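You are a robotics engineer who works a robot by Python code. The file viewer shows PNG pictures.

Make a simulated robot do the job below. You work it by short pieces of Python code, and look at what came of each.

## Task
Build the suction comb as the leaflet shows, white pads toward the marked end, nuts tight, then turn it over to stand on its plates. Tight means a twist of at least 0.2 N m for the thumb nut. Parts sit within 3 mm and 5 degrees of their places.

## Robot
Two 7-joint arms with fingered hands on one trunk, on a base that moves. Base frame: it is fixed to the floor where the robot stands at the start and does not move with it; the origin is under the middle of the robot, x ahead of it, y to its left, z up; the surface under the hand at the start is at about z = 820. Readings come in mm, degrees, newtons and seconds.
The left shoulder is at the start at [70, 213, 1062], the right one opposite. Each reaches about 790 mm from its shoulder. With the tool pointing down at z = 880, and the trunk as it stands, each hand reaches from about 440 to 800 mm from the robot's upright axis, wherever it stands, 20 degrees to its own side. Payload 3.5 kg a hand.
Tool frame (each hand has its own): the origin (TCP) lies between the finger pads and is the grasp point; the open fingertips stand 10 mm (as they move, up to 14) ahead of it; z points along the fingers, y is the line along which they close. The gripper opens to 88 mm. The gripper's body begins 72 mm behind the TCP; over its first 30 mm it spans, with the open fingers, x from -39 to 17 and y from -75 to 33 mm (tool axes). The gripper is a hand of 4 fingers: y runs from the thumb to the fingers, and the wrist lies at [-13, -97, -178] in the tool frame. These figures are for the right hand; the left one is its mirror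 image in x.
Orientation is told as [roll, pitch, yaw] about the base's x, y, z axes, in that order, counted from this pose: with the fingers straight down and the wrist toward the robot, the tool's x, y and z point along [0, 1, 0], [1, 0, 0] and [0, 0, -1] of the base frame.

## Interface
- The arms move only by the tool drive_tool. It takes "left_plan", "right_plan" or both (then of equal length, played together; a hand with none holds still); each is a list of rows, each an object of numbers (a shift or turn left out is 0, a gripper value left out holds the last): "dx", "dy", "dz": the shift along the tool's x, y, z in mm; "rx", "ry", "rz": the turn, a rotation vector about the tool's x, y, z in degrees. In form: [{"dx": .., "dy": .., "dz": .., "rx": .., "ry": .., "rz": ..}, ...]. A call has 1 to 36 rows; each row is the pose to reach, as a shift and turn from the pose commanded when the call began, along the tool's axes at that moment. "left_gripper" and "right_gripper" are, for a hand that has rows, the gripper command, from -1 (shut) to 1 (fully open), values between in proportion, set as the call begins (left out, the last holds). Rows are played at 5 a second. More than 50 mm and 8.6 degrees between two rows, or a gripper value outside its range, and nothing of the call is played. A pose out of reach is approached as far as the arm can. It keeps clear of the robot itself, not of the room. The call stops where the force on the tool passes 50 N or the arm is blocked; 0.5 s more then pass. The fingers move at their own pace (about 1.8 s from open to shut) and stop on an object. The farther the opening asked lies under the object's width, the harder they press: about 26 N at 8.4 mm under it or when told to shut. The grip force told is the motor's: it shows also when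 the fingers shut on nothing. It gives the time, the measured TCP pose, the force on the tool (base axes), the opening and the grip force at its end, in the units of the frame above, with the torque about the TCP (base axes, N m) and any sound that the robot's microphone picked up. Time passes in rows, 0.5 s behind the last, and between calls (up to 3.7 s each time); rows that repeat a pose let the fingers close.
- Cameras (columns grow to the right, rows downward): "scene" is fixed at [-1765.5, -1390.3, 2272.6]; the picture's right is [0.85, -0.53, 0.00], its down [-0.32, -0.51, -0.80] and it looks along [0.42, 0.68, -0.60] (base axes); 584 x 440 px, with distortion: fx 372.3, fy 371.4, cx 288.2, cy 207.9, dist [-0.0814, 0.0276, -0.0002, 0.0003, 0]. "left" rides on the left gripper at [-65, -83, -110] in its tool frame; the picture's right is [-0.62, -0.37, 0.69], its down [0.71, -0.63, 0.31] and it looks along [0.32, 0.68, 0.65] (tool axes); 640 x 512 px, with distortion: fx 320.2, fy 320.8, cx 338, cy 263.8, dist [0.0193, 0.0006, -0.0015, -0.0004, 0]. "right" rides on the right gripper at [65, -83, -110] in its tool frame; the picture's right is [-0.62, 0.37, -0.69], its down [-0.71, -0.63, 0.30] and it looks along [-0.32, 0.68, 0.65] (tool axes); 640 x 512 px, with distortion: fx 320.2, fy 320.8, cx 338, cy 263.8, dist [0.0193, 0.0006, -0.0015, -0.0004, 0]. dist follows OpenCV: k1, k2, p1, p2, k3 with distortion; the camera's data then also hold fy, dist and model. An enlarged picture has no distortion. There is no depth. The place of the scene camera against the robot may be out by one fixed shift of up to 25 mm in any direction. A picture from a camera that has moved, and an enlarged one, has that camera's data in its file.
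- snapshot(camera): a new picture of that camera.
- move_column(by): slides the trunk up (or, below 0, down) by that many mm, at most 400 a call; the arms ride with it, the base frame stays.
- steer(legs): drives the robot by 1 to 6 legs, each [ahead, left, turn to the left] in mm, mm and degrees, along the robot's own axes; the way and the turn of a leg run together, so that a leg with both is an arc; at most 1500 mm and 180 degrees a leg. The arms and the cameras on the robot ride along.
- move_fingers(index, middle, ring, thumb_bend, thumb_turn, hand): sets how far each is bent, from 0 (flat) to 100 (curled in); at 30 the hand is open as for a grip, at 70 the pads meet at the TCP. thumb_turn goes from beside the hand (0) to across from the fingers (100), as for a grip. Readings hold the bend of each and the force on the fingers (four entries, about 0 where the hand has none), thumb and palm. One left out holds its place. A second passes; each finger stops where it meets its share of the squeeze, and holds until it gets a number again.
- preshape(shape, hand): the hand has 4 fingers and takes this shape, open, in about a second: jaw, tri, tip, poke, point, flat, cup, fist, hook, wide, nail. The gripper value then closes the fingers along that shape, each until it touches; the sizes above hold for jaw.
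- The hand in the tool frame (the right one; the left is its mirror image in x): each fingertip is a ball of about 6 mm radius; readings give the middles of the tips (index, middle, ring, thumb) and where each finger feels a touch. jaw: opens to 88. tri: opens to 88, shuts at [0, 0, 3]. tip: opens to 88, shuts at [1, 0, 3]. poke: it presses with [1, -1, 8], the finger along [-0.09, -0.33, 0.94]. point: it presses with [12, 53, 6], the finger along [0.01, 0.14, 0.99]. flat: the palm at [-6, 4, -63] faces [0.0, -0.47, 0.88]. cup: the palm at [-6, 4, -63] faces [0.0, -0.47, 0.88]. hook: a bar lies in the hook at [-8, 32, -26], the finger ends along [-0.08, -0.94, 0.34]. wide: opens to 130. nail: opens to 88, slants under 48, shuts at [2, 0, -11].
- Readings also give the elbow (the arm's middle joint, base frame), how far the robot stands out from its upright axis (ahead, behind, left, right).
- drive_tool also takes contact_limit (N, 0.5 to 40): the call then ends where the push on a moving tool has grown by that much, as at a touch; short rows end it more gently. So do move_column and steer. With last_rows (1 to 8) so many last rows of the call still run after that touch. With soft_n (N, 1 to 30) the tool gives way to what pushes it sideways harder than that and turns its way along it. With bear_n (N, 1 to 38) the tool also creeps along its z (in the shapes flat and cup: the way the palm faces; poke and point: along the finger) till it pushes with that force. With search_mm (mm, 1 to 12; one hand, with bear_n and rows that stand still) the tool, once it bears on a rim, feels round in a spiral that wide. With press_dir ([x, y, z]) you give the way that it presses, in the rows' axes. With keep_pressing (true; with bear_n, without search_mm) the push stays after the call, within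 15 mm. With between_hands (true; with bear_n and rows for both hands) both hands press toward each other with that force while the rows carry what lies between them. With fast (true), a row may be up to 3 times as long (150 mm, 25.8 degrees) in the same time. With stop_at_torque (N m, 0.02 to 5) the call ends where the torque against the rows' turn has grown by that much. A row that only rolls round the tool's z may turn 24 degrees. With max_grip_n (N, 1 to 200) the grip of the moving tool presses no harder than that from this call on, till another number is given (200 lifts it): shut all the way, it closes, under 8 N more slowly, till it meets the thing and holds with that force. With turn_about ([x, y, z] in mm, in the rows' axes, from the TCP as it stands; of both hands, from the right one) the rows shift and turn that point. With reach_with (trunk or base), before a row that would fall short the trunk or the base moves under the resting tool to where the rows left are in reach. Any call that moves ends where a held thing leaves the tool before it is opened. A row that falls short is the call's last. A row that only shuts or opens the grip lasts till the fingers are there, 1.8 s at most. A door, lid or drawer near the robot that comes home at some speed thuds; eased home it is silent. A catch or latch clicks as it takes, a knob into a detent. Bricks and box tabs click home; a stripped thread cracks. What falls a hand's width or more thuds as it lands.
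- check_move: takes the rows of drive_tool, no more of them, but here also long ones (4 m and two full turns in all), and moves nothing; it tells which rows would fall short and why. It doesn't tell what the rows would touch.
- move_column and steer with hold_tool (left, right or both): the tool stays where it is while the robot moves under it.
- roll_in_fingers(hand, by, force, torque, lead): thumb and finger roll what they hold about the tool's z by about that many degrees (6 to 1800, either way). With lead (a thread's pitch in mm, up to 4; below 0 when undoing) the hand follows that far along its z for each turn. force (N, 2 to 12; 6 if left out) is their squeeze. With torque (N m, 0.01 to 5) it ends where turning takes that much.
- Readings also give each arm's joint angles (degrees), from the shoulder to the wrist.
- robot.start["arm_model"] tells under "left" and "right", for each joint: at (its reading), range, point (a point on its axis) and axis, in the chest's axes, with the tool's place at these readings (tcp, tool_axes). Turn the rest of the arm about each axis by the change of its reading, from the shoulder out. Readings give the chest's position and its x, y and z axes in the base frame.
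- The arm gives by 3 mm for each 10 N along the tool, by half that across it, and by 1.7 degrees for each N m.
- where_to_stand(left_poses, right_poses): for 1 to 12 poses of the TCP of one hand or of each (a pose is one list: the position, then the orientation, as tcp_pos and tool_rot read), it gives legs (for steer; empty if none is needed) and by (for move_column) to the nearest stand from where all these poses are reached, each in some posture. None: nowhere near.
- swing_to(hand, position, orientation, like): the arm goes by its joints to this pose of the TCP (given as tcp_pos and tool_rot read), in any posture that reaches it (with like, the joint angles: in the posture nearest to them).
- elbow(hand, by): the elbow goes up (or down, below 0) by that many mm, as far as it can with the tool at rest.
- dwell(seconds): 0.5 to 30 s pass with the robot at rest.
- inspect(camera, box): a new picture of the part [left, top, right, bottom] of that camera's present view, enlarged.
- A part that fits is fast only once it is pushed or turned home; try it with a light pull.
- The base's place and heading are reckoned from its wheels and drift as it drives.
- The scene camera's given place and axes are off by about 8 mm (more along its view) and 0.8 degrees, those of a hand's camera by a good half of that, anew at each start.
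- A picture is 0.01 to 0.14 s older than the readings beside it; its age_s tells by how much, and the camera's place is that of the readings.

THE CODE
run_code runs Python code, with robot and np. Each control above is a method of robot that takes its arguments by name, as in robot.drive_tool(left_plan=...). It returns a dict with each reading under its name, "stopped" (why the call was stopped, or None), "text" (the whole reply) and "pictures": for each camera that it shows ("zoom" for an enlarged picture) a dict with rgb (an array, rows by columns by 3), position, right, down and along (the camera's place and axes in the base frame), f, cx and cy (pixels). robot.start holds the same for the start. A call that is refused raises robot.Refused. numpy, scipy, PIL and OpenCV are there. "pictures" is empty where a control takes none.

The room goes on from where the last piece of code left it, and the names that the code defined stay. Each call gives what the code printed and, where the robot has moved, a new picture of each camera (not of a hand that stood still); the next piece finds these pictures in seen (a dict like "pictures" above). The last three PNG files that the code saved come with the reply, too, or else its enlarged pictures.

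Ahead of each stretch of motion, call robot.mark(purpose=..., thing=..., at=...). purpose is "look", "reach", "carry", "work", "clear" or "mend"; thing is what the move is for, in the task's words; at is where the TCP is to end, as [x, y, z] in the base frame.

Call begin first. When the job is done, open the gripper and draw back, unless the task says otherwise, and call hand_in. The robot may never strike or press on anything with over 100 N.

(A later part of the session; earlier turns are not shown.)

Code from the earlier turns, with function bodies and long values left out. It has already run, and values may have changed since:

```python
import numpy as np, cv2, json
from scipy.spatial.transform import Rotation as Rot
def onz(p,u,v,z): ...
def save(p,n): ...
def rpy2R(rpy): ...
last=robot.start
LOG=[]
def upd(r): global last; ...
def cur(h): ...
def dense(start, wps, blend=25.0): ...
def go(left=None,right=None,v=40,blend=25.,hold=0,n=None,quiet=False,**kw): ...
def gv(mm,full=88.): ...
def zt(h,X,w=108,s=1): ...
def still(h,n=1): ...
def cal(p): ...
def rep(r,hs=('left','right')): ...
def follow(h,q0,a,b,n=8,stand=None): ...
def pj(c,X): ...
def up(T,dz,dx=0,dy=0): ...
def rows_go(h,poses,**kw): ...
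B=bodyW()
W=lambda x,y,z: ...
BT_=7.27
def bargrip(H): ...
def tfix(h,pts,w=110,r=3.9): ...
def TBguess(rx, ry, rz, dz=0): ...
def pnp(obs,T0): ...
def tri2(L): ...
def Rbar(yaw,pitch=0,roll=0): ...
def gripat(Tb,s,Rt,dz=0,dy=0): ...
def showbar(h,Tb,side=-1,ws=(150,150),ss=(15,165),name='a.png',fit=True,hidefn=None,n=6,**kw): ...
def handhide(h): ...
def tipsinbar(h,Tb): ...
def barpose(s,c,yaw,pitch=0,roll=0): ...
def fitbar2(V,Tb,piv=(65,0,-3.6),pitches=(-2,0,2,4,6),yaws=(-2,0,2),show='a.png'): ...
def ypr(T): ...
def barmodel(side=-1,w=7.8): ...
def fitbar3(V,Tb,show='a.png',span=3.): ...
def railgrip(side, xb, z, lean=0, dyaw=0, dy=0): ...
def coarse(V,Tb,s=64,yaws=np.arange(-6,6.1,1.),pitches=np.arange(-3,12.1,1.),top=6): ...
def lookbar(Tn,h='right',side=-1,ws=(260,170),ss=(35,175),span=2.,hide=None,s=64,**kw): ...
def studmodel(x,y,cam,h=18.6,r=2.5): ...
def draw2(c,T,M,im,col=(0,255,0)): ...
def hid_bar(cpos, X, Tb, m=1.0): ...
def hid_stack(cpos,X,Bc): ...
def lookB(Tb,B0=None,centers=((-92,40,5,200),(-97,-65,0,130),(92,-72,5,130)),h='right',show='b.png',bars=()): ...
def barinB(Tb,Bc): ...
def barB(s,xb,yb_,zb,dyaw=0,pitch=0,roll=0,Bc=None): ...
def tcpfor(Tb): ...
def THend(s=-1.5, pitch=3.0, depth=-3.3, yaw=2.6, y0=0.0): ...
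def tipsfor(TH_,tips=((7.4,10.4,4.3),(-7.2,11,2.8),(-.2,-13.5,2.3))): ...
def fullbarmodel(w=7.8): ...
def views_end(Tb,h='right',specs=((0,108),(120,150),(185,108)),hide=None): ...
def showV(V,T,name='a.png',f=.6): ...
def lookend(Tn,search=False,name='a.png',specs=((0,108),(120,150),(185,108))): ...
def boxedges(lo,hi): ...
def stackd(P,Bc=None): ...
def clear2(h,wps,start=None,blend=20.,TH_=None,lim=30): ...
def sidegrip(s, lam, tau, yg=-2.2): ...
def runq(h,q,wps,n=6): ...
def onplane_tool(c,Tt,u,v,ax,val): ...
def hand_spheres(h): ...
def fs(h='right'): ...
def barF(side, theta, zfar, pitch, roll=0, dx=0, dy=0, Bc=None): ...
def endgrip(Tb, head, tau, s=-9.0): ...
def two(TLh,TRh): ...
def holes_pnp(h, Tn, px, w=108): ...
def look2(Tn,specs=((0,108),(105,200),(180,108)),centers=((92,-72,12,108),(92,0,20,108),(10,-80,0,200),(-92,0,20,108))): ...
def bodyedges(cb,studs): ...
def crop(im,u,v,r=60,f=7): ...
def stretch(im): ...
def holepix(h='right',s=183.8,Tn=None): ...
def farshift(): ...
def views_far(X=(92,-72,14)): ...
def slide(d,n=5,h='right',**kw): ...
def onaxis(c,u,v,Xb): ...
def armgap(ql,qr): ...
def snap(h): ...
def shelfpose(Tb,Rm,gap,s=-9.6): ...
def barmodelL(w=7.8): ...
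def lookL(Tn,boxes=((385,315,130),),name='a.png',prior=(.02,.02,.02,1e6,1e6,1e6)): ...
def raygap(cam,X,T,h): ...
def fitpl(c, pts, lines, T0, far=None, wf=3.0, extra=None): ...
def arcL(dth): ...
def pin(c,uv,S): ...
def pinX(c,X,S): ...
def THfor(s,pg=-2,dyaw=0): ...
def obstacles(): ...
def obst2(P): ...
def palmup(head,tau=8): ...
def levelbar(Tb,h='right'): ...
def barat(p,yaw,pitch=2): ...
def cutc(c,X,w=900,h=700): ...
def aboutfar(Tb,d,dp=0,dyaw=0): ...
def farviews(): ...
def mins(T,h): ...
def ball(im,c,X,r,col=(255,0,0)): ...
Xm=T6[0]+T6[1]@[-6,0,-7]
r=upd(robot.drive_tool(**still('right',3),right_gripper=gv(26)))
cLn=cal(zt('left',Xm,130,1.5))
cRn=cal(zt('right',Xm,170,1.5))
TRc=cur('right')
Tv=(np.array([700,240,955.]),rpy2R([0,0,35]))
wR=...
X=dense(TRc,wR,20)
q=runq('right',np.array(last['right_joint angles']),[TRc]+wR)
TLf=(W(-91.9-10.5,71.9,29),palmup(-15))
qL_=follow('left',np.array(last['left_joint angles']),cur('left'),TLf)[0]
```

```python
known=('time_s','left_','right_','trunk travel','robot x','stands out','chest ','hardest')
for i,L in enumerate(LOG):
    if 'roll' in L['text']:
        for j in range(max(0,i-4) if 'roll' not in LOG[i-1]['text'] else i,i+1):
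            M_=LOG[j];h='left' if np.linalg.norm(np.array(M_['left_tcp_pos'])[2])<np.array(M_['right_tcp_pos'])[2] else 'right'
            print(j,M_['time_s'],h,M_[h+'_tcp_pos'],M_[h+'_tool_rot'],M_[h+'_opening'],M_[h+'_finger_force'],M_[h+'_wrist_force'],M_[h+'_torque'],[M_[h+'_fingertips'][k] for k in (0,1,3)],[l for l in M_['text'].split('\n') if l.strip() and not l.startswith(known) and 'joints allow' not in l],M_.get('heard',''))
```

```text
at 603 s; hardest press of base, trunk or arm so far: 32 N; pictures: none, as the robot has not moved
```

```python
for j,M_ in enumerate(LOG[:48]):
    print(j,M_['time_s'],[(M_[h+'_tcp_pos'],M_[h+'_tool_rot'],M_[h+'_opening'],M_[h+'_finger_force']) for h in('right',)],M_['right_wrist_force'],[l[:150] for l in M_['text'].split('\n') if l.strip() and not l.startswith(known) and 'joints allow' not in l],M_.get('heard',''))
```

```text
0 0.9 [([559.7, -40.6, 1085.5], [-0.1, 0.1, -0.1], 86.4, 0.0)] [-0.4, 0.2, 0.5] [] 
1 3.6 [([623.4, -118.5, 929.8], [0.0, 0.1, 20.0], 48.9, 0.0)] [-0.8, 0.3, -0.1] [] 
2 5.0 [([626.5, -120.7, 856.4], [0.0, 0.1, 20.0], 32.0, 0.1)] [-0.2, -0.1, 0.1] [] 
3 6.5 [([626.7, -121.2, 855.9], [0.0, 0.1, 20.0], 7.0, 14.3)] [0.0, 0.1, 0.8] [] 
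4 8.0 [([624.6, -121.2, 880.6], [0.0, 0.1, 20.0], 7.1, 20.2)] [-0.1, -0.6, -1.2] [] 
5 9.8 [([625.4, -122.9, 979.9], [0.0, 0.1, 20.0], 4.8, 13.7)] [-0.1, 0.2, -0.6] [] 
6 12.6 [([832.3, 344.2, 981.2], [0.1, -0.1, 47.7], 4.4, 13.6)] [0.0, -0.7, -0.4] [] 
7 14.6 [([967.4, 277.2, 894.5], [-7.4, -8.1, 25.6], 4.4, 14.0)] [0.3, 0.5, -0.2] [] 
8 15.4 [([957.3, 276.0, 874.7], [-7.5, -8.3, 25.7], 4.8, 14.1)] [-0.1, 0.3, -0.8] [] 
9 17.3 [([963.6, 275.3, 871.3], [-7.6, -8.3, 25.7], 4.9, 20.1)] [1.2, 0.0, -0.1] ["stopped in row 7 (right hand): the force on the tool changed by as much as was asked; the commanded pose now lies on the row's line, as far along as t"] 
10 20.2 [([965.1, 273.5, 858.7], [-8.6, -10.8, 26.8], 3.6, 20.0)] [-5.0, -6.4, 3.9] ['the right tool went since the first touch: [0.3, -2.6, -2.2]', 'heard: snap', 'stopped in row 5 (right hand): it sank and bears again, or is held from two sides; the commanded pose is now the measured one'] snap
11 22.1 [([962.7, 271.8, 854.4], [-8.7, -10.5, 27.0], 40.4, 0.1)] [-5.8, -3.4, -0.8] [] 
12 24.2 [([972.8, 277.0, 865.0], [0.8, -0.3, 24.9], 34.5, 0.2)] [-5.1, -2.8, 2.7] [] 
13 26.7 [([861.2, 201.2, 991.5], [-0.2, 0.2, 35.0], 34.7, 0.2)] [-0.1, 0.0, -0.7] [] 
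14 30.6 [([630.6, -170.3, 904.9], [0.2, -0.1, 54.7], 34.7, 0.0)] [0.5, -0.8, -0.8] [] 
15 31.7 [([627.3, -175.8, 853.6], [-0.3, -0.1, 55.3], 27.6, 0.1)] [0.2, 0.2, -0.2] [] 
16 32.9 [([628.2, -174.8, 855.2], [-0.3, -0.1, 55.3], 9.3, 10.2)] [0.1, 0.1, 0.3] [] 
17 34.0 [([628.9, -173.4, 882.1], [-0.3, -0.1, 55.3], 8.7, 5.6)] [0.6, -0.1, -0.4] [] 
18 38.4 [([826.7, 253.4, 888.2], [-0.1, -1.4, 34.9], 7.4, 6.9)] [-0.1, -0.4, 0.1] [] 
19 40.5 [([825.3, 251.0, 864.5], [-0.1, -1.4, 34.9], 7.3, 5.5)] [-1.2, 1.6, -0.7] [] 
20 42.6 [([826.5, 252.3, 860.1], [-0.3, -2.2, 35.0], 7.3, 15.6)] [-2.1, -0.9, 12.7] ['heard: snap'] snap
21 44.1 [([825.5, 250.4, 861.6], [-0.2, -1.7, 34.8], 6.1, 11.2)] [0.3, 2.1, -0.7] [] 
22 45.4 [([826.4, 250.7, 862.2], [-0.3, -1.4, 34.9], 5.3, 9.3)] [0.0, -0.2, -6.4] [] 
23 49.3 [([712.9, 301.3, 863.8], [-0.7, 0.8, 40.1], 5.7, 11.0)] [7.5, 12.2, 1.5] [] 
24 51.0 [([727.4, 314.2, 863.1], [-0.1, -1.3, 42.8], 7.4, 14.9)] [-6.0, -1.4, 1.9] [] 
25 52.1 [([728.4, 312.7, 862.4], [-0.1, -1.0, 42.6], 24.6, 0.0)] [0.1, 0.9, 1.4] [] 
26 57.0 [([787.4, 310.2, 1021.4], [0.1, -0.6, 0.5], 31.8, 0.0)] [-0.1, -0.2, -1.1] [] 
27 58.5 [([787.4, 310.0, 1021.4], [0.1, -0.6, 0.5], 31.8, 0.1)] [-0.4, 0.5, 0.2] [] 
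28 59.9 [([787.8, 310.3, 1021.1], [0.1, -0.6, 0.5], 31.8, 0.1)] [0.4, 1.0, 0.5] ["stopped in row 4 (left hand): the force on the tool changed by as much as was asked; the commanded pose now lies on the row's line, as far along as th"] 
29 60.8 [([787.4, 310.1, 1021.6], [0.1, -0.6, 0.5], 31.8, 0.1)] [0.0, -0.1, -0.2] [] 
30 61.7 [([787.6, 310.1, 1021.4], [0.1, -0.6, 0.5], 31.8, 0.1)] [0.0, -0.6, 0.4] [] 
31 62.4 [([787.6, 310.1, 1021.4], [0.1, -0.6, 0.5], 31.8, 0.1)] [0.0, -1.1, -0.6] [] 
32 64.8 [([787.4, 310.0, 1021.4], [0.1, -0.6, 0.5], 31.8, 0.1)] [0.5, 0.4, 0.1] [] 
33 66.3 [([787.5, 310.0, 1021.4], [0.1, -0.6, 0.5], 31.8, 0.0)] [-0.3, 0.2, -0.8] [] 
34 68.4 [([787.5, 310.4, 1021.4], [0.1, -0.6, 0.5], 31.8, 0.1)] [0.0, -0.1, 0.3] [] 
35 69.8 [([787.5, 310.1, 1021.3], [0.1, -0.6, 0.5], 31.8, 0.1)] [0.2, 0.2, 0.3] [] 
36 73.1 [([787.4, 310.4, 1021.3], [0.1, -0.6, 0.5], 31.8, 0.1)] [0.1, 0.0, 0.4] [] 
37 74.4 [([787.4, 310.4, 1021.4], [0.1, -0.6, 0.5], 31.8, 0.0)] [0.0, 0.4, -0.3] [] 
38 78.4 [([755.7, 346.6, 1204.8], [80.0, 11.7, 54.0], 23.9, 0.1)] [0.0, 0.1, 0.0] [] 
39 80.2 [([754.3, 346.9, 1304.0], [79.9, 11.9, 53.8], 23.9, 0.1)] [-0.3, -0.5, 0.5] [] 
40 86.1 [([671.5, 335.2, 1247.6], [-179.9, -0.5, 60.1], 28.7, 0.1)] [-0.3, -0.3, -0.4] ['the right forearm leant on something, up to 32 N'] 
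41 87.9 [([683.1, 357.1, 1270.0], [-179.7, -8.2, 58.6], 21.8, 0.0)] [-0.5, 0.5, 0.6] ['the right forearm leant on something, up to 28 N'] 
42 88.8 [([681.4, 357.8, 1285.0], [-179.8, -7.7, 58.2], 15.0, 0.0)] [0.1, 0.3, 0.3] [] 
43 90.9 [([683.5, 358.5, 1284.6], [-179.8, -7.7, 58.2], 0.0, 11.9)] [-0.9, -0.5, 1.1] [] 
44 93.5 [([684.0, 357.1, 1285.7], [-179.8, -7.7, 58.2], 0.0, 11.4)] [0.0, 0.3, -0.1] [] 
45 94.5 [([683.6, 357.5, 1285.0], [-179.8, -7.7, 58.2], 0.0, 12.1)] [0.3, 0.6, -1.1] [] 
46 100.0 [([759.4, 335.9, 1250.5], [88.5, 1.8, 37.7], 0.1, 12.2)] [1.2, 0.0, -1.1] [] 
47 105.2 [([857.8, 310.6, 1004.4], [0.9, -8.0, -1.1], 0.0, 11.7)] [-0.8, -1.1, -0.4] []
at 603 s; hardest press of base, trunk or arm so far: 32 N; pictures: none, as the robot has not moved
```

```python
for p_,yw in [((708,262,945),70),((712,262,945),80),((715,250,950),60)]:
    Tv=(np.array(p_,float),rpy2R([0,0,yw]));cp=Tv[0]+Tv[1]@[65,-83,-110];X=W(-91.9,71.9,30);d=Tv[1].T@(X-cp)
    cc=np.array([[-0.62,0.37,-0.69],[-0.71,-0.63,0.30],[-0.32,0.68,0.65]])@d
    print(p_,yw,cp.round(),'gapL %.1f gapR %.1f'%(raygap(cp,X,TLf,'left'),raygap(cp,X,Tv,'right')),(338+320*cc[:2]/cc[2]-[0,74]).round(),two(TLf,Tv)[0],mins(Tv,'right')['stack'],follow('right',q,(np.array([700,240,955.]),rpy2R([0,0,35])),Tv)[0].round())
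```

```text
(708, 262, 945) 70 [ 619.  206. 1055.] gapL -0.3 gapR 30.0 [310. 208.] 106.5 20 [106.  47.  51. 115.  27.  14. -72.]
(712, 262, 945) 80 [ 634.  192. 1055.] gapL 0.3 gapR 21.4 [324. 223.] 107.8 15 [107.  47.  50. 111.  24.   4. -82.]
(715, 250, 950) 60 [ 617.  211. 1060.] gapL -0.5 gapR 41.6 [280. 179.] 121.0 18 [108.  48.  52. 118.  31.  20. -62.]
at 603 s; hardest press of base, trunk or arm so far: 32 N; pictures: none, as the robot has not moved
```

```python
Tv=(np.array([708,254,952.]),rpy2R([0,0,64]))
wR=[up(TRc,60),(TRc[0]+[-6,-12,138],TRc[1]),(np.array([755,350,1020.]),rpy2R([-3,0,56])),(np.array([712,272,1000.]),rpy2R([0,0,62])),Tv]
print(clear2('right',wR,blend=20,lim=40))
robot.mark(purpose='clear',thing='second bar',at=Tv[0].round().tolist())
r=go(right=wR,v=30,blend=20);rep(r,['left']);fs('left')
cLn=cal(zt('left',Xm,130,1.5));save(cLn,'a.png')
cRs=cal(zt('right',W(-91.9,71.9,10),108,1.5));save(cRs,'b.png')
```

```text
{('hand', 'table'): (np.float64(37.6), 0.0, 0), ('hand', 'stack'): (np.float64(20.9), 0.0, 20)}
t 607.4 stopped: None 
  right [707.6, 251.5, 953.8] [0.2, -0.2, 64.5] F [-0.4, 0.1, -0.3] T [0.02, 0.0, 0.01] op 27.8 gf 0.0 q [133, 14, 5, 121, -13, 14, -47]
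  >> ['hardest press of base, trunk or arm so far: 32 N']
t 607.4 stopped: None 
  left [759.0, 497.4, 879.1] [0.1, 81.8, -179.8] F [0.2, 1.1, 0.0] T [0.0, -0.02, -0.03] op 12.4 gf 0.0 q [73, 27, 77, 83, 22, 28, 101]
  >> ['hardest press of base, trunk or arm so far: 32 N']
  t 607.4 [63.0, 93.0, 95.0, 64.0, 100.0] [[-0.5, 11.9, 2.8], [6.4, -2.8, -40.0], [21.1, -5.8, -46.4], [-0.3, -14.0, 3.3]] 12.4 0.0 [0.4, 0.0, 0.0, 0.0, 0.0, 0.0]
at 607 s; hardest press of base, trunk or arm so far: 32 N; pictures: scene, right, a.png, b.png
```

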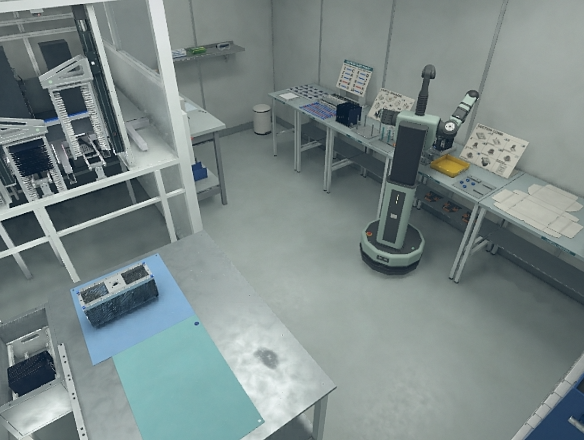

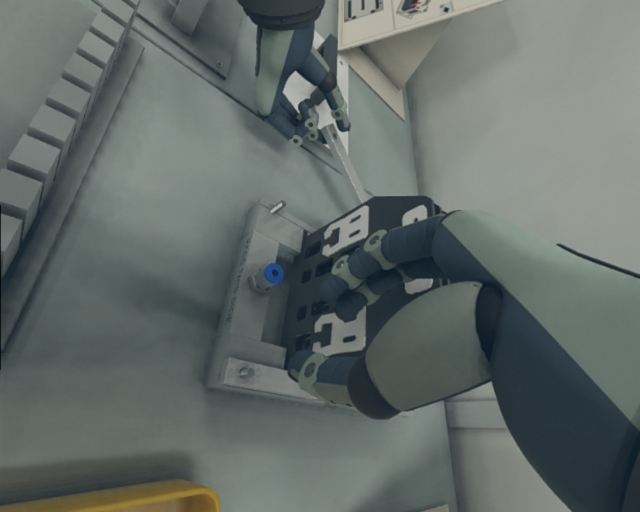

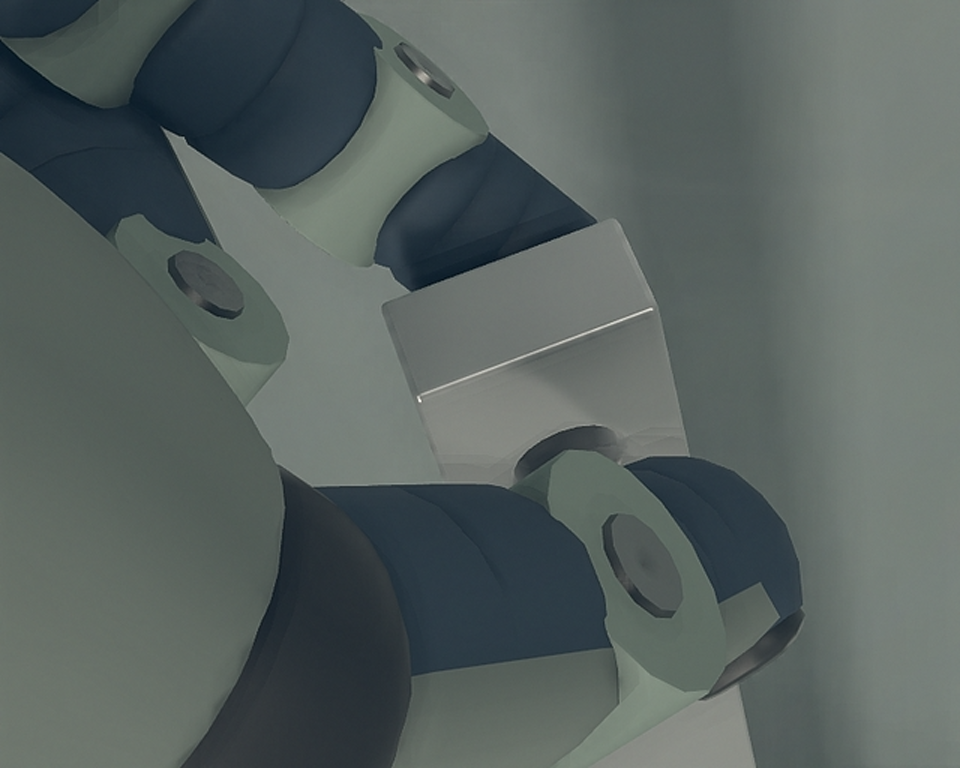

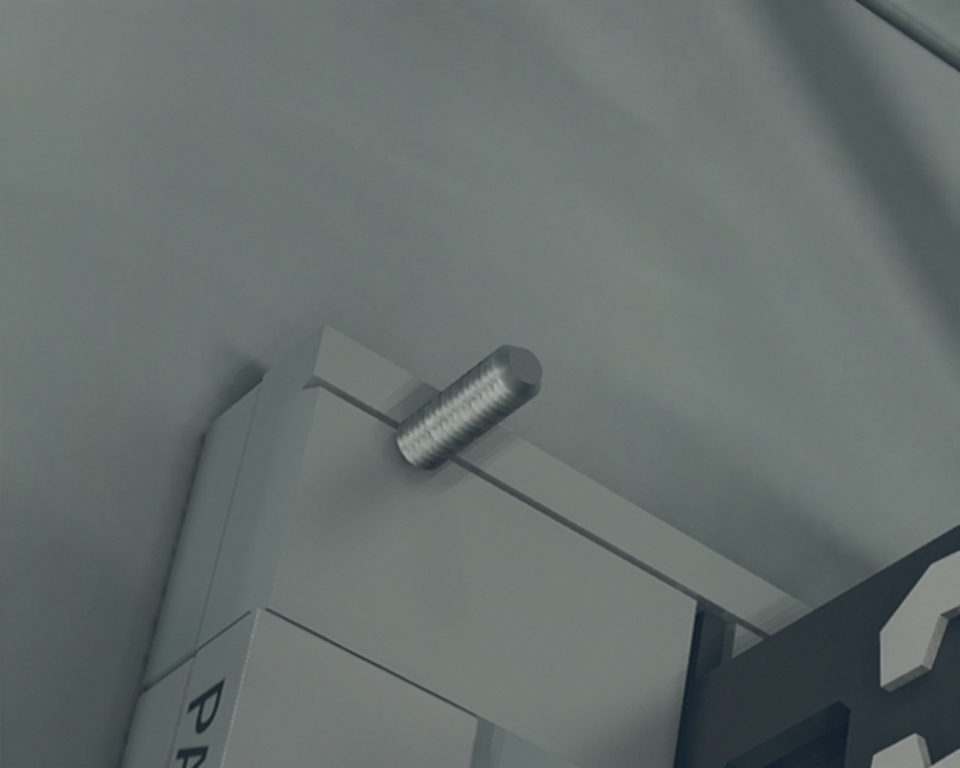

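```python
TLc=cur('left');tipI=np.array([-0.3,12.3,3.2]);tip=TLc[0]+TLc[1]@tipI;piv=W(91.9,71.9,0)+[0.5,1.0,0]
r0=np.linalg.norm((tip-piv)[:2]);a0=np.degrees(np.arctan2(*(piv-tip)[[1,0]]));print(tip,r0,a0)
def arc2(a,rad,z_,hd):
    Rm=palmup(hd,8);p=piv-rad*np.array([np.cos(np.radians(a)),np.sin(np.radians(a)),0]);p[2]=z_;return (p-Rm@tipI,Rm)
a1=-1.08-4.0
wps=[arc2(a0+(a1-a0)*k,r0+2.2*k**2,tip[2]-2.5*k,-14*k) for k in np.arange(1,9)/8]
print([w_[0].round() for w_ in wps],clear2('left',wps,blend=3,lim=25))
robot.mark(purpose='carry',thing='second bar',at=arc2(-1.08,193.5,855,-14)[0].round().tolist())
r=go(left=wps,n=22,blend=3);fs('left')
Xn=W(-91.9,71.9+7,22)
cLn=cal(zt('left',Xn,150,1.5));save(cLn,'a.png')
cRn=cal(zt('right',Xn,106,1.5));save(cRn,'b.png')
```

```text
[760.41 497.7  866.47] 188.50943178695215 -37.11291812057687
[array([751., 487., 879.]), array([744., 476., 878.]), array([738., 464., 878.]), array([733., 452., 878.]), array([728., 440., 878.]), array([724., 427., 877.]), array([721., 414., 877.]), array([719., 401., 877.])] {('hand', 'posts'): (np.float64(21.8), 0.0, 20), ('hand', 'body'): (np.float64(2.5), 0.99, 4)}
t 613.0 stopped: None 
  left [719.7, 403.3, 875.9] [0.0, 82.0, 165.6] F [-0.6, 0.8, -0.4] T [-0.01, -0.01, 0.0] op 12.4 gf 0.0 q [73, 27, 73, 96, 19, 30, 94]
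  >> ['hardest press of base, trunk or arm so far: 32 N']
  t 613.0 [63.0, 93.0, 95.0, 64.0, 100.0] [[-0.1, 13.4, 4.2], [6.4, -2.8, -40.0], [21.1, -5.8, -46.4], [-0.3, -14.0, 3.3]] 12.4 0.0 [0.3, 0.0, 0.0, 0.0, 0.0, 0.0]
at 613 s; hardest press of base, trunk or arm so far: 32 N; pictures: scene, left, a.png, b.png
```

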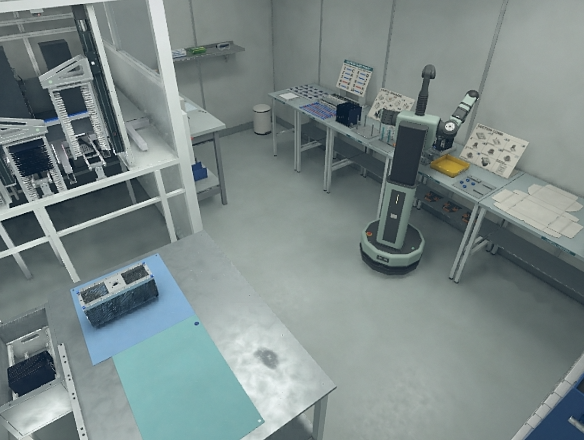

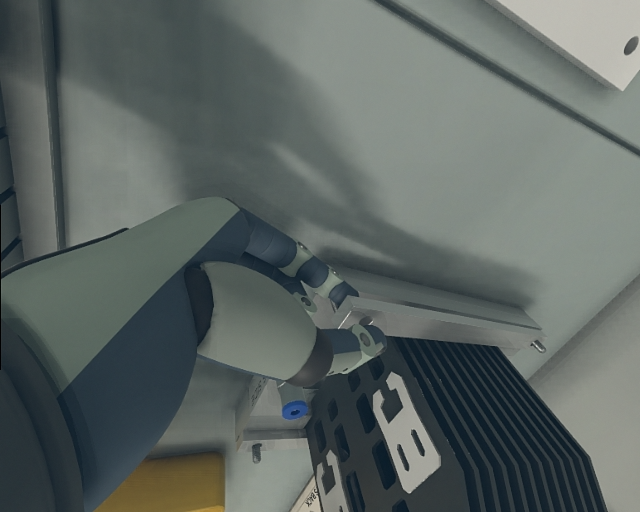

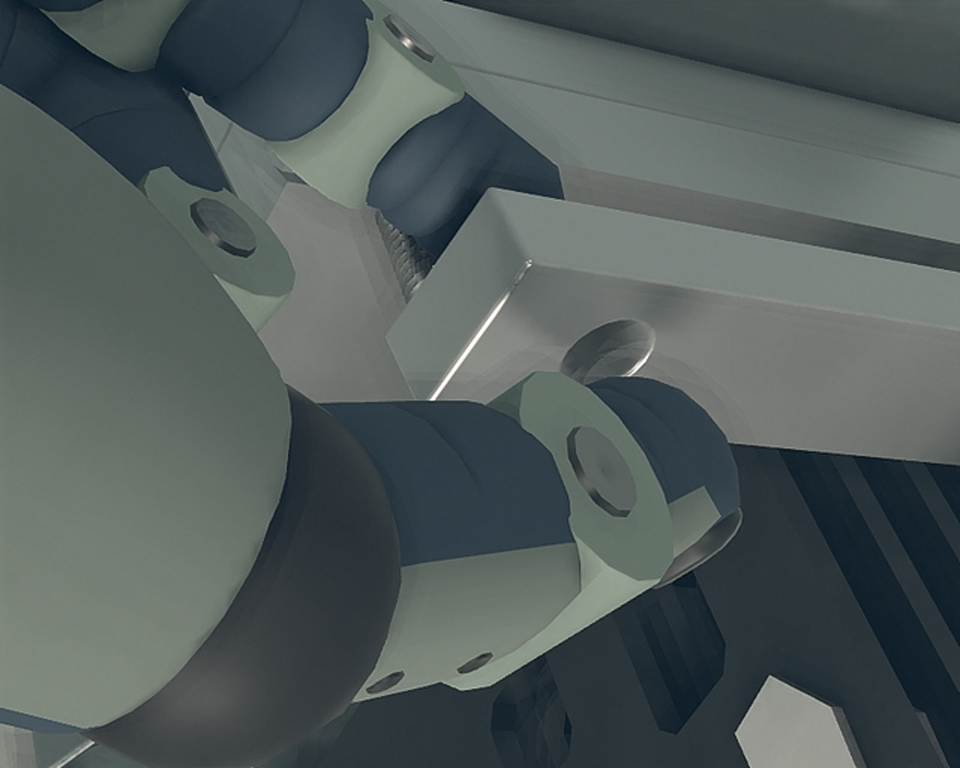

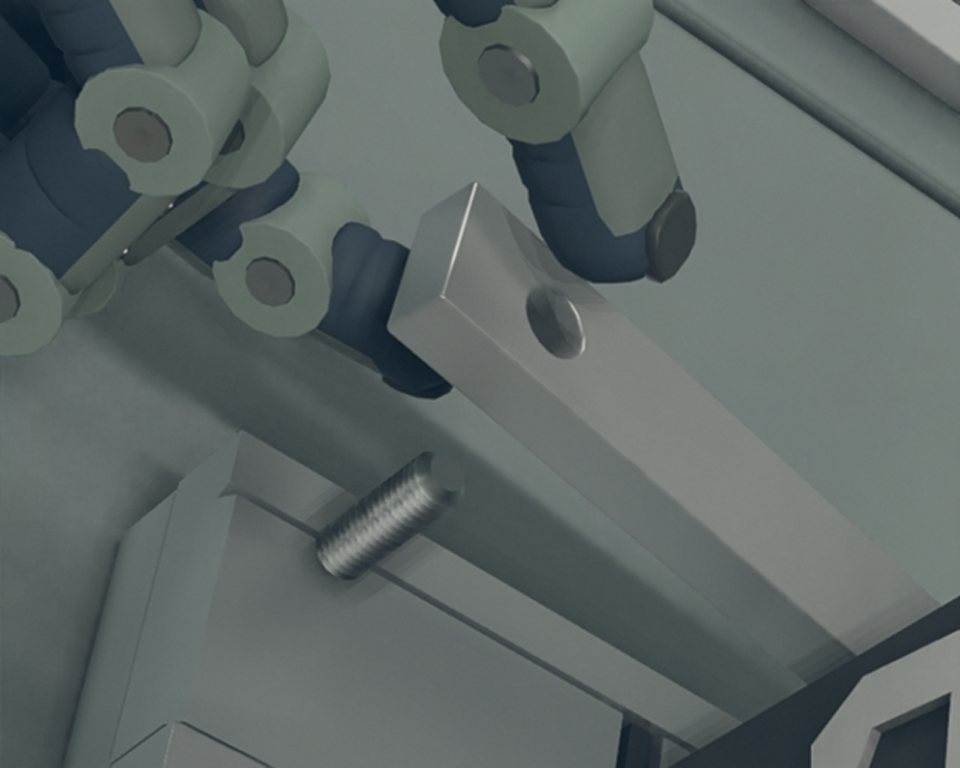

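```python
Sn=W(-91.9,71.9,18.3)
qR0=pin(cRs,(525,366),Sn);shR=qR0['position']-cRs['position'];print(shR)
def shifted(c,d): q=dict(c);q['position']=c['position']+d;return q
qR_=shifted(cRn,shR);print(pj(qR_,np.array([Sn]))[0])
C0=onz(qR_,235,497,844.4);print(B[1].T@(C0-B[0]))
qL=pin(cLn,(286,182),C0);shL=qL['position']-cLn['position'];print(shL)
Hh,e=tri2([(qL,(608,353)),(qR_,(556,321))]);print(Hh-Sn,e)
Cc,e=tri2([(qL,(388,338)),(qR_,(388,327))]);print('bottom inner corner',Cc-Sn,e)
Cc2,e=tri2([(qL,(529,261)),(qR_,(476,183))]);print('top outer corner',Cc2-Sn,e)
tip=cur('left')[0]+cur('left')[1]@tipI+shL;print('tip',tip-Sn,'tip-hole',tip-Hh)
im=cLn['rgb'].copy();ball(im,qL,tip,6);im2=cRn['rgb'].copy();ball(im2,qR_,tip,6);save(np.hstack([im,im2]),'a.png')
```

```text
[ 0.5  -0.62 -0.28]
[[446.69 473.56]]
[-104.23   71.39    0.  ]
[-1.05 -1.4   0.49]
[ 1.67 12.68 12.74] [0.0, 0.0]
bottom inner corner [-12.48   6.05   6.81] [0.1, 0.1]
top outer corner [-10.13  21.24  14.02] [0.0, 0.0]
tip [-6.34 15.41  1.06] tip-hole [ -8.01   2.73 -11.67]
at 613 s; hardest press of base, trunk or arm so far: 32 N; pictures: a.png
```

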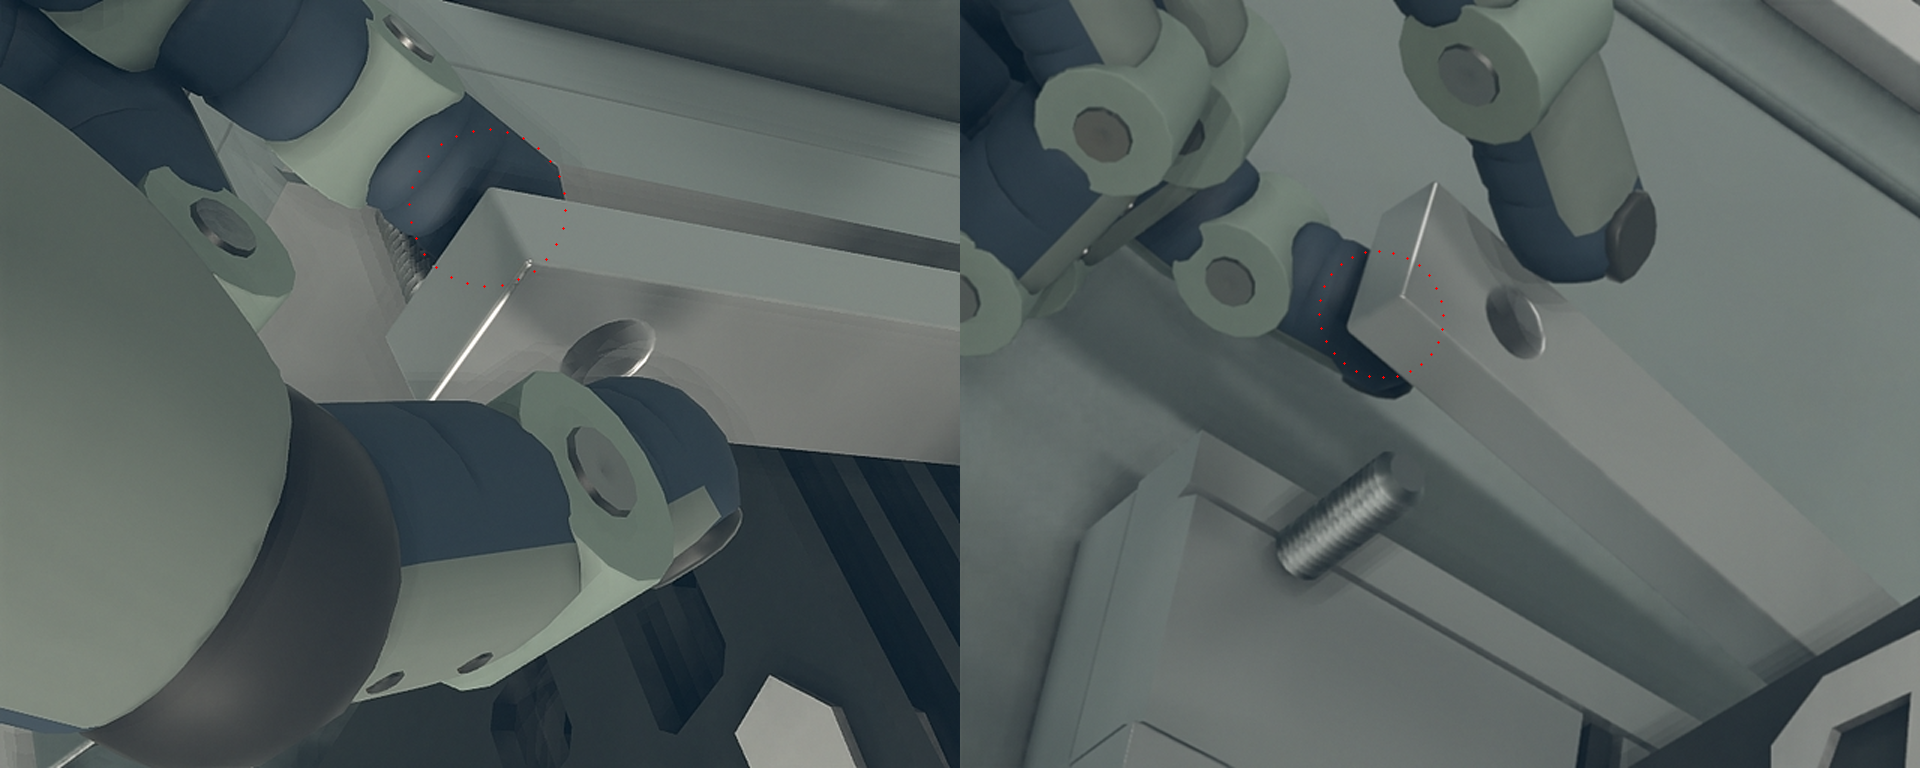

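```python
TLc=cur('left')
rows_go('left',[(TLc[0]+d,TLc[1]) for d in [(-1,-0.8,0),(-2.2,-2.2,-.2),(-3.3,-4.2,-.5),(-3.8,-6.6,-.8),(-3.9,-8.8,-1.1),(-4.0,-10.6,-1.3),(-4.0,-11.6,-1.5),(-4.0,-11.6,-1.5)]]);fs('left')
Xn=W(-91.9,71.9,20)
cLn=cal(zt('left',Xn,130,1.5));save(cLn,'a.png')
cRn=cal(zt('right',Xn,106,1.5));save(cRn,'b.png')
```

```text
t 615.0 stopped: None 
  left [713.9, 391.0, 874.2] [-0.1, 82.0, 165.6] F [0.7, -0.5, -0.8] T [0.0, 0.01, 0.02] op 11.7 gf 0.1 q [72, 27, 73, 97, 19, 32, 95]
  >> ['hardest press of base, trunk or arm so far: 32 N']
  t 615.0 [62.0, 93.0, 95.0, 64.0, 100.0] [[-0.1, 13.4, 4.2], [6.4, -2.8, -40.0], [21.1, -5.8, -46.4], [-0.3, -14.0, 3.3]] 11.7 0.1 [0.4, 0.0, 0.0, 0.1, 0.1, 0.0]
at 615 s; hardest press of base, trunk or arm so far: 32 N; pictures: scene, left, a.png, b.png
```

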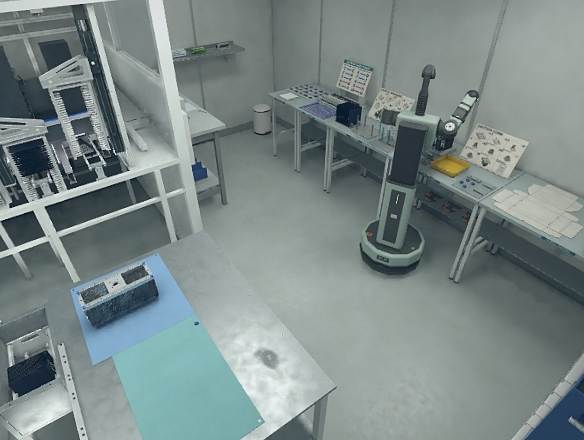

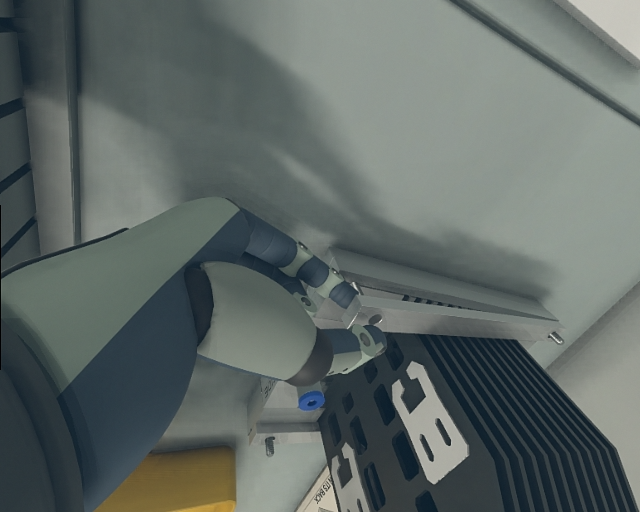

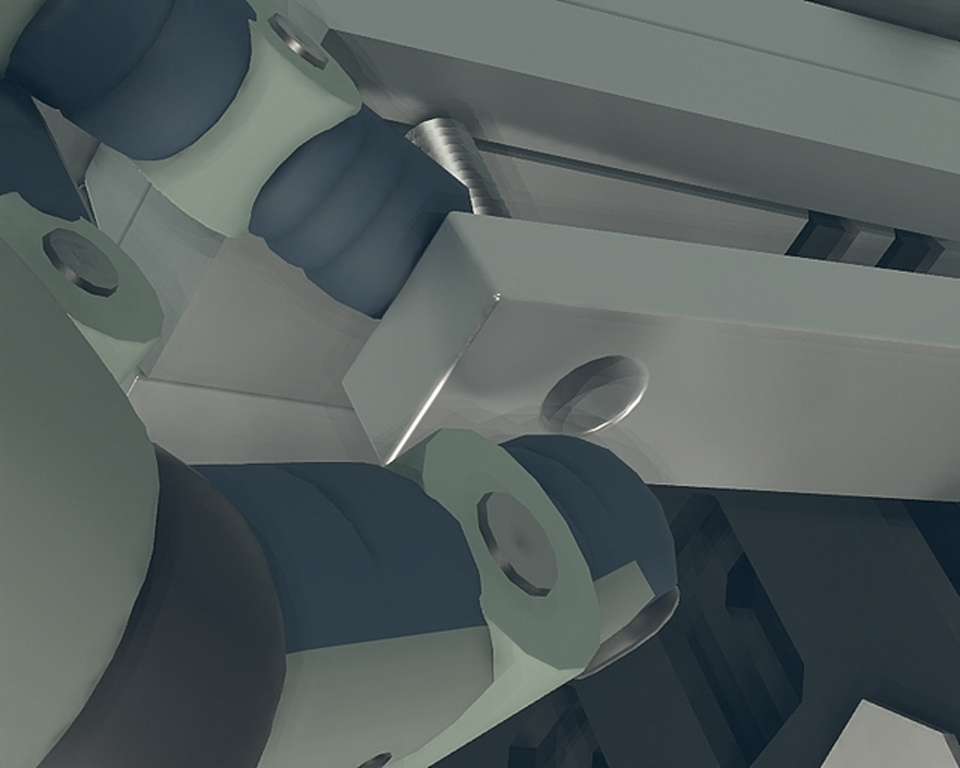

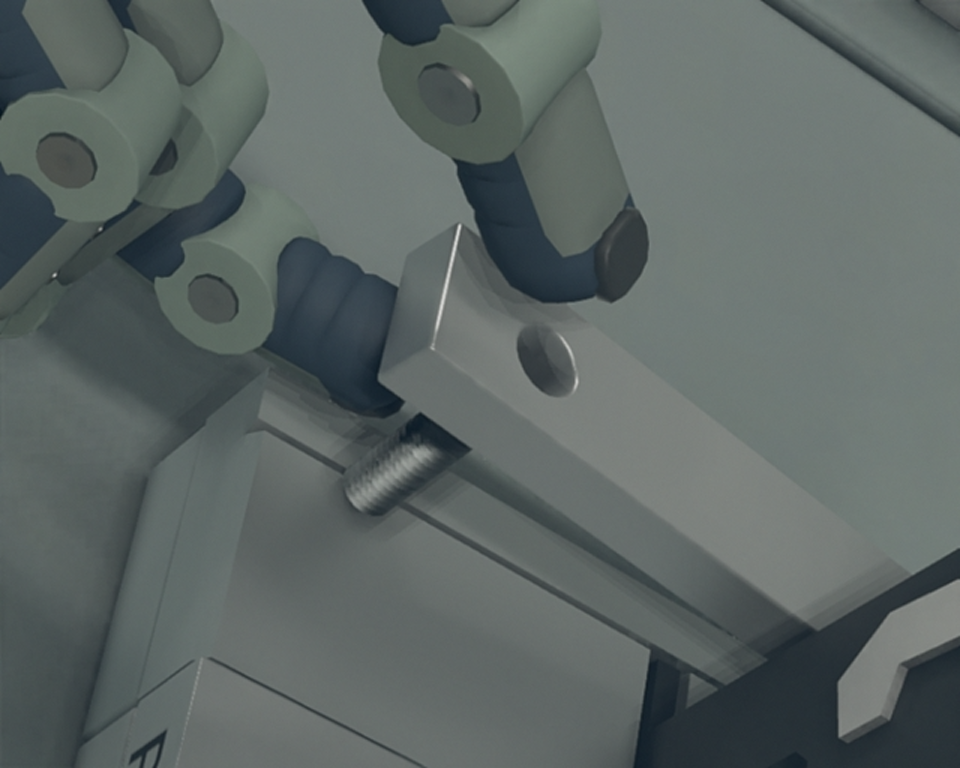

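```python
qR_=shifted(cRn,shR)
C1=onz(qR_,269,367,844.4);C2=onz(qR_,205,657,844.4);print(B[1].T@(C1-B[0]),B[1].T@(C2-B[0]))
for uv,C_ in (((329,29),C1),((146,374),C2)):
    qL=pin(cLn,uv,C_);Hh,e=tri2([(qL,(595,395)),(qR_,(547.5,360))]);print((qL['position']-cLn['position']).round(2),Hh-Sn,e,'under',Hh-BT_*Rbar(-1,6.5,0)[:,2]-Sn)
print(pj(qL,np.array([Sn-[0,0,18.3]]))[0],'tip',cur('left')[0]+cur('left')[1]@tipI+(qL['position']-cLn['position'])-Sn)
```

```text
[-105.2    79.32    0.  ] [-104.64   44.2     0.  ]
[-1.04 -1.29  0.17] [1.35 1.51 9.71] [0.0, 0.0] under [0.53 1.52 2.48]
[-1.41 -1.56  0.53] [ 1.11  1.17 10.02] [0.1, 0.1] under [0.29 1.18 2.79]
[[442.67 135.77]] tip [-12.49   2.96  -0.59]
at 615 s; hardest press of base, trunk or arm so far: 32 N; pictures: none, as the robot has not moved
```

```python
slide([0.7,-1.4,0],n=2,h='left')
r=upd(robot.move_column(by=-2));rep(r,['left'])
cLn=cal(zt('left',Xn,130,1.5));save(cLn,'a.png')
cRn=cal(zt('right',Xn,106,1.5));save(cRn,'b.png')
```

```text
t 615.8 stopped: None 
  left [715.7, 389.7, 874.7] [-0.1, 82.0, 165.5] F [0.0, 0.0, -0.7] T [0.02, 0.01, 0.01] op 13.1 gf 0.0 q [72, 26, 73, 97, 19, 32, 95]
  >> ['hardest press of base, trunk or arm so far: 32 N']
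t 616.3 stopped: None 
  left [714.3, 388.8, 872.4] [-0.1, 82.0, 165.6] F [0.0, 0.5, -0.2] T [0.0, 0.02, 0.03] op 12.4 gf 0.2 q [72, 26, 73, 96, 19, 32, 95]
  >> ['hardest press of base, trunk or arm so far: 32 N']
at 616 s; hardest press of base, trunk or arm so far: 32 N; pictures: scene, a.png, b.png
```

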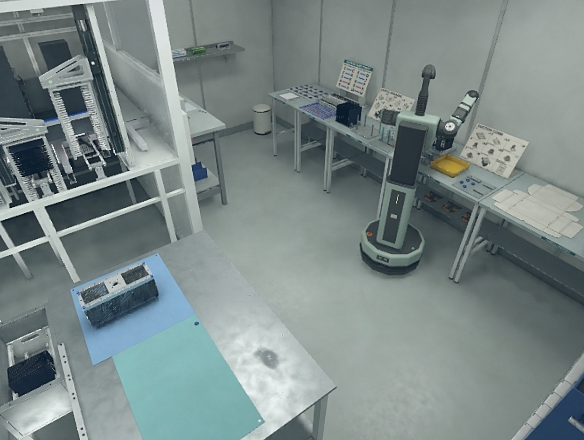

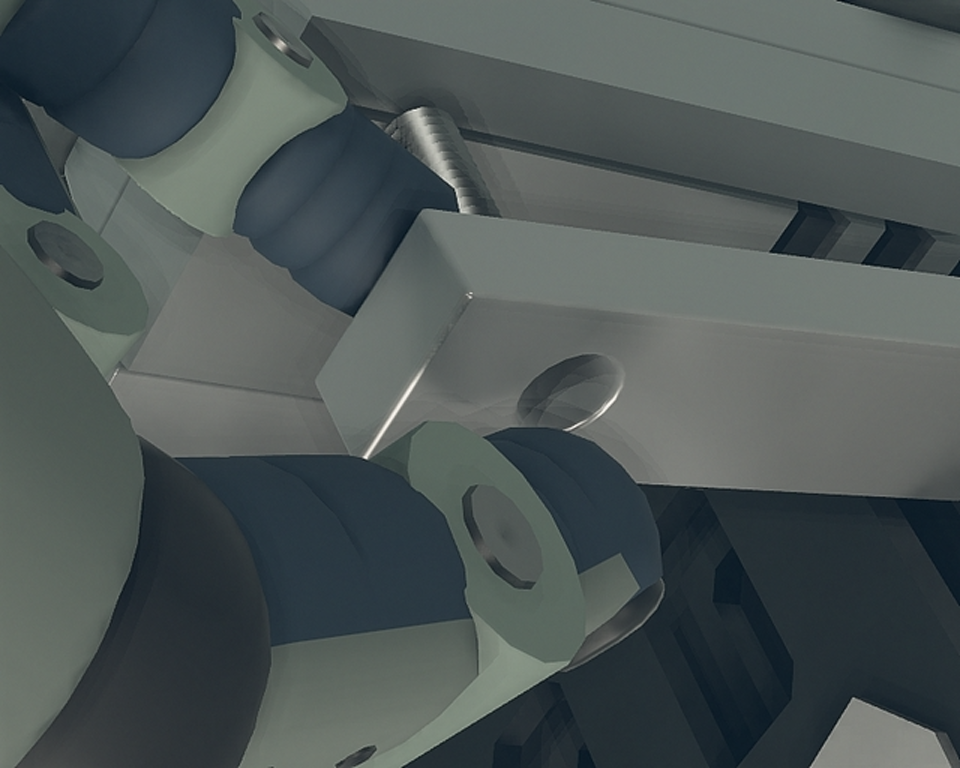

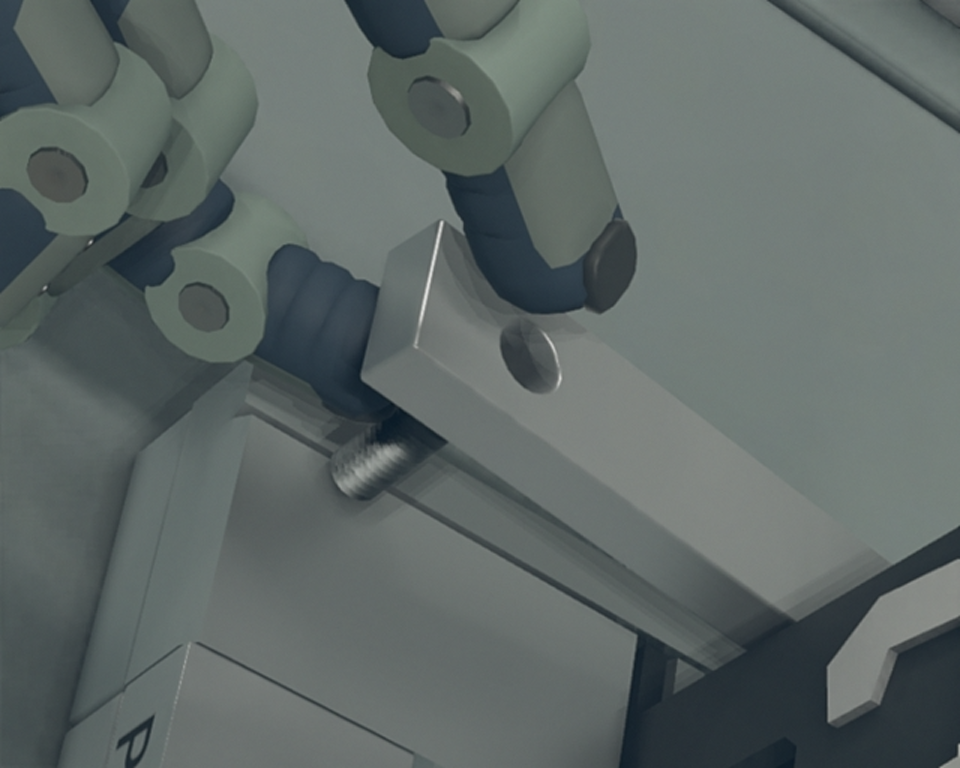

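```python
qR_=pin(cRn,(191,642),C2);print(qR_['position']-cRn['position'])
for uv,C_ in (((313,16),C1),((128,366),C2)):
    qL=pin(cLn,uv,C_);Hh,e=tri2([(qL,(570.5,393)),(qR_,(531,356))]);print((qL['position']-cLn['position']).round(2),Hh-Sn,e,'under',Hh-BT_*Rbar(-1,5.8,0)[:,2]-Sn)
fs('left')
```

```text
[ 1.2  -1.17 -0.27]
[-0.13 -0.56  0.27] [1.36 0.37 9.13] [0.2, 0.2] under [0.63 0.38 1.89]
[-0.48 -0.96  0.57] [ 1.07 -0.01  9.47] [0.2, 0.2] under [0.33 0.   2.24]
  t 616.3 [63.0, 93.0, 95.0, 64.0, 100.0] [[-0.1, 11.8, 4.2], [6.4, -2.8, -40.0], [21.1, -5.8, -46.4], [-0.3, -14.0, 3.3]] 12.4 0.2 [0.3, 0.0, 0.0, 0.0, 0.1, 0.0]
at 616 s; hardest press of base, trunk or arm so far: 32 N; pictures: none, as the robot has not moved
```

```python
r=upd(robot.move_column(by=-8));rep(r,['left']);fs('left')
cLn=cal(zt('left',Xn,130,1.5));save(cLn,'a.png')
cRn=cal(zt('right',Xn,106,1.5));save(cRn,'b.png')
```

```text
t 617.0 stopped: None 
  left [715.7, 388.6, 864.4] [0.0, 82.0, 165.7] F [0.0, 0.1, -0.4] T [-0.05, -0.03, 0.0] op 12.2 gf 0.0 q [72, 26, 74, 97, 19, 32, 95]
  >> ['hardest press of base, trunk or arm so far: 32 N']
  t 617.0 [64.0, 93.0, 95.0, 64.0, 100.0] [[-0.5, 12.0, 3.0], [6.4, -2.8, -40.0], [21.1, -5.8, -46.4], [-0.3, -14.0, 3.3]] 12.2 0.0 [0.5, 0.0, 0.0, 0.1, 0.0, 0.1]
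at 617 s; hardest press of base, trunk or arm so far: 32 N; pictures: scene, right, left, a.png, b.png
```

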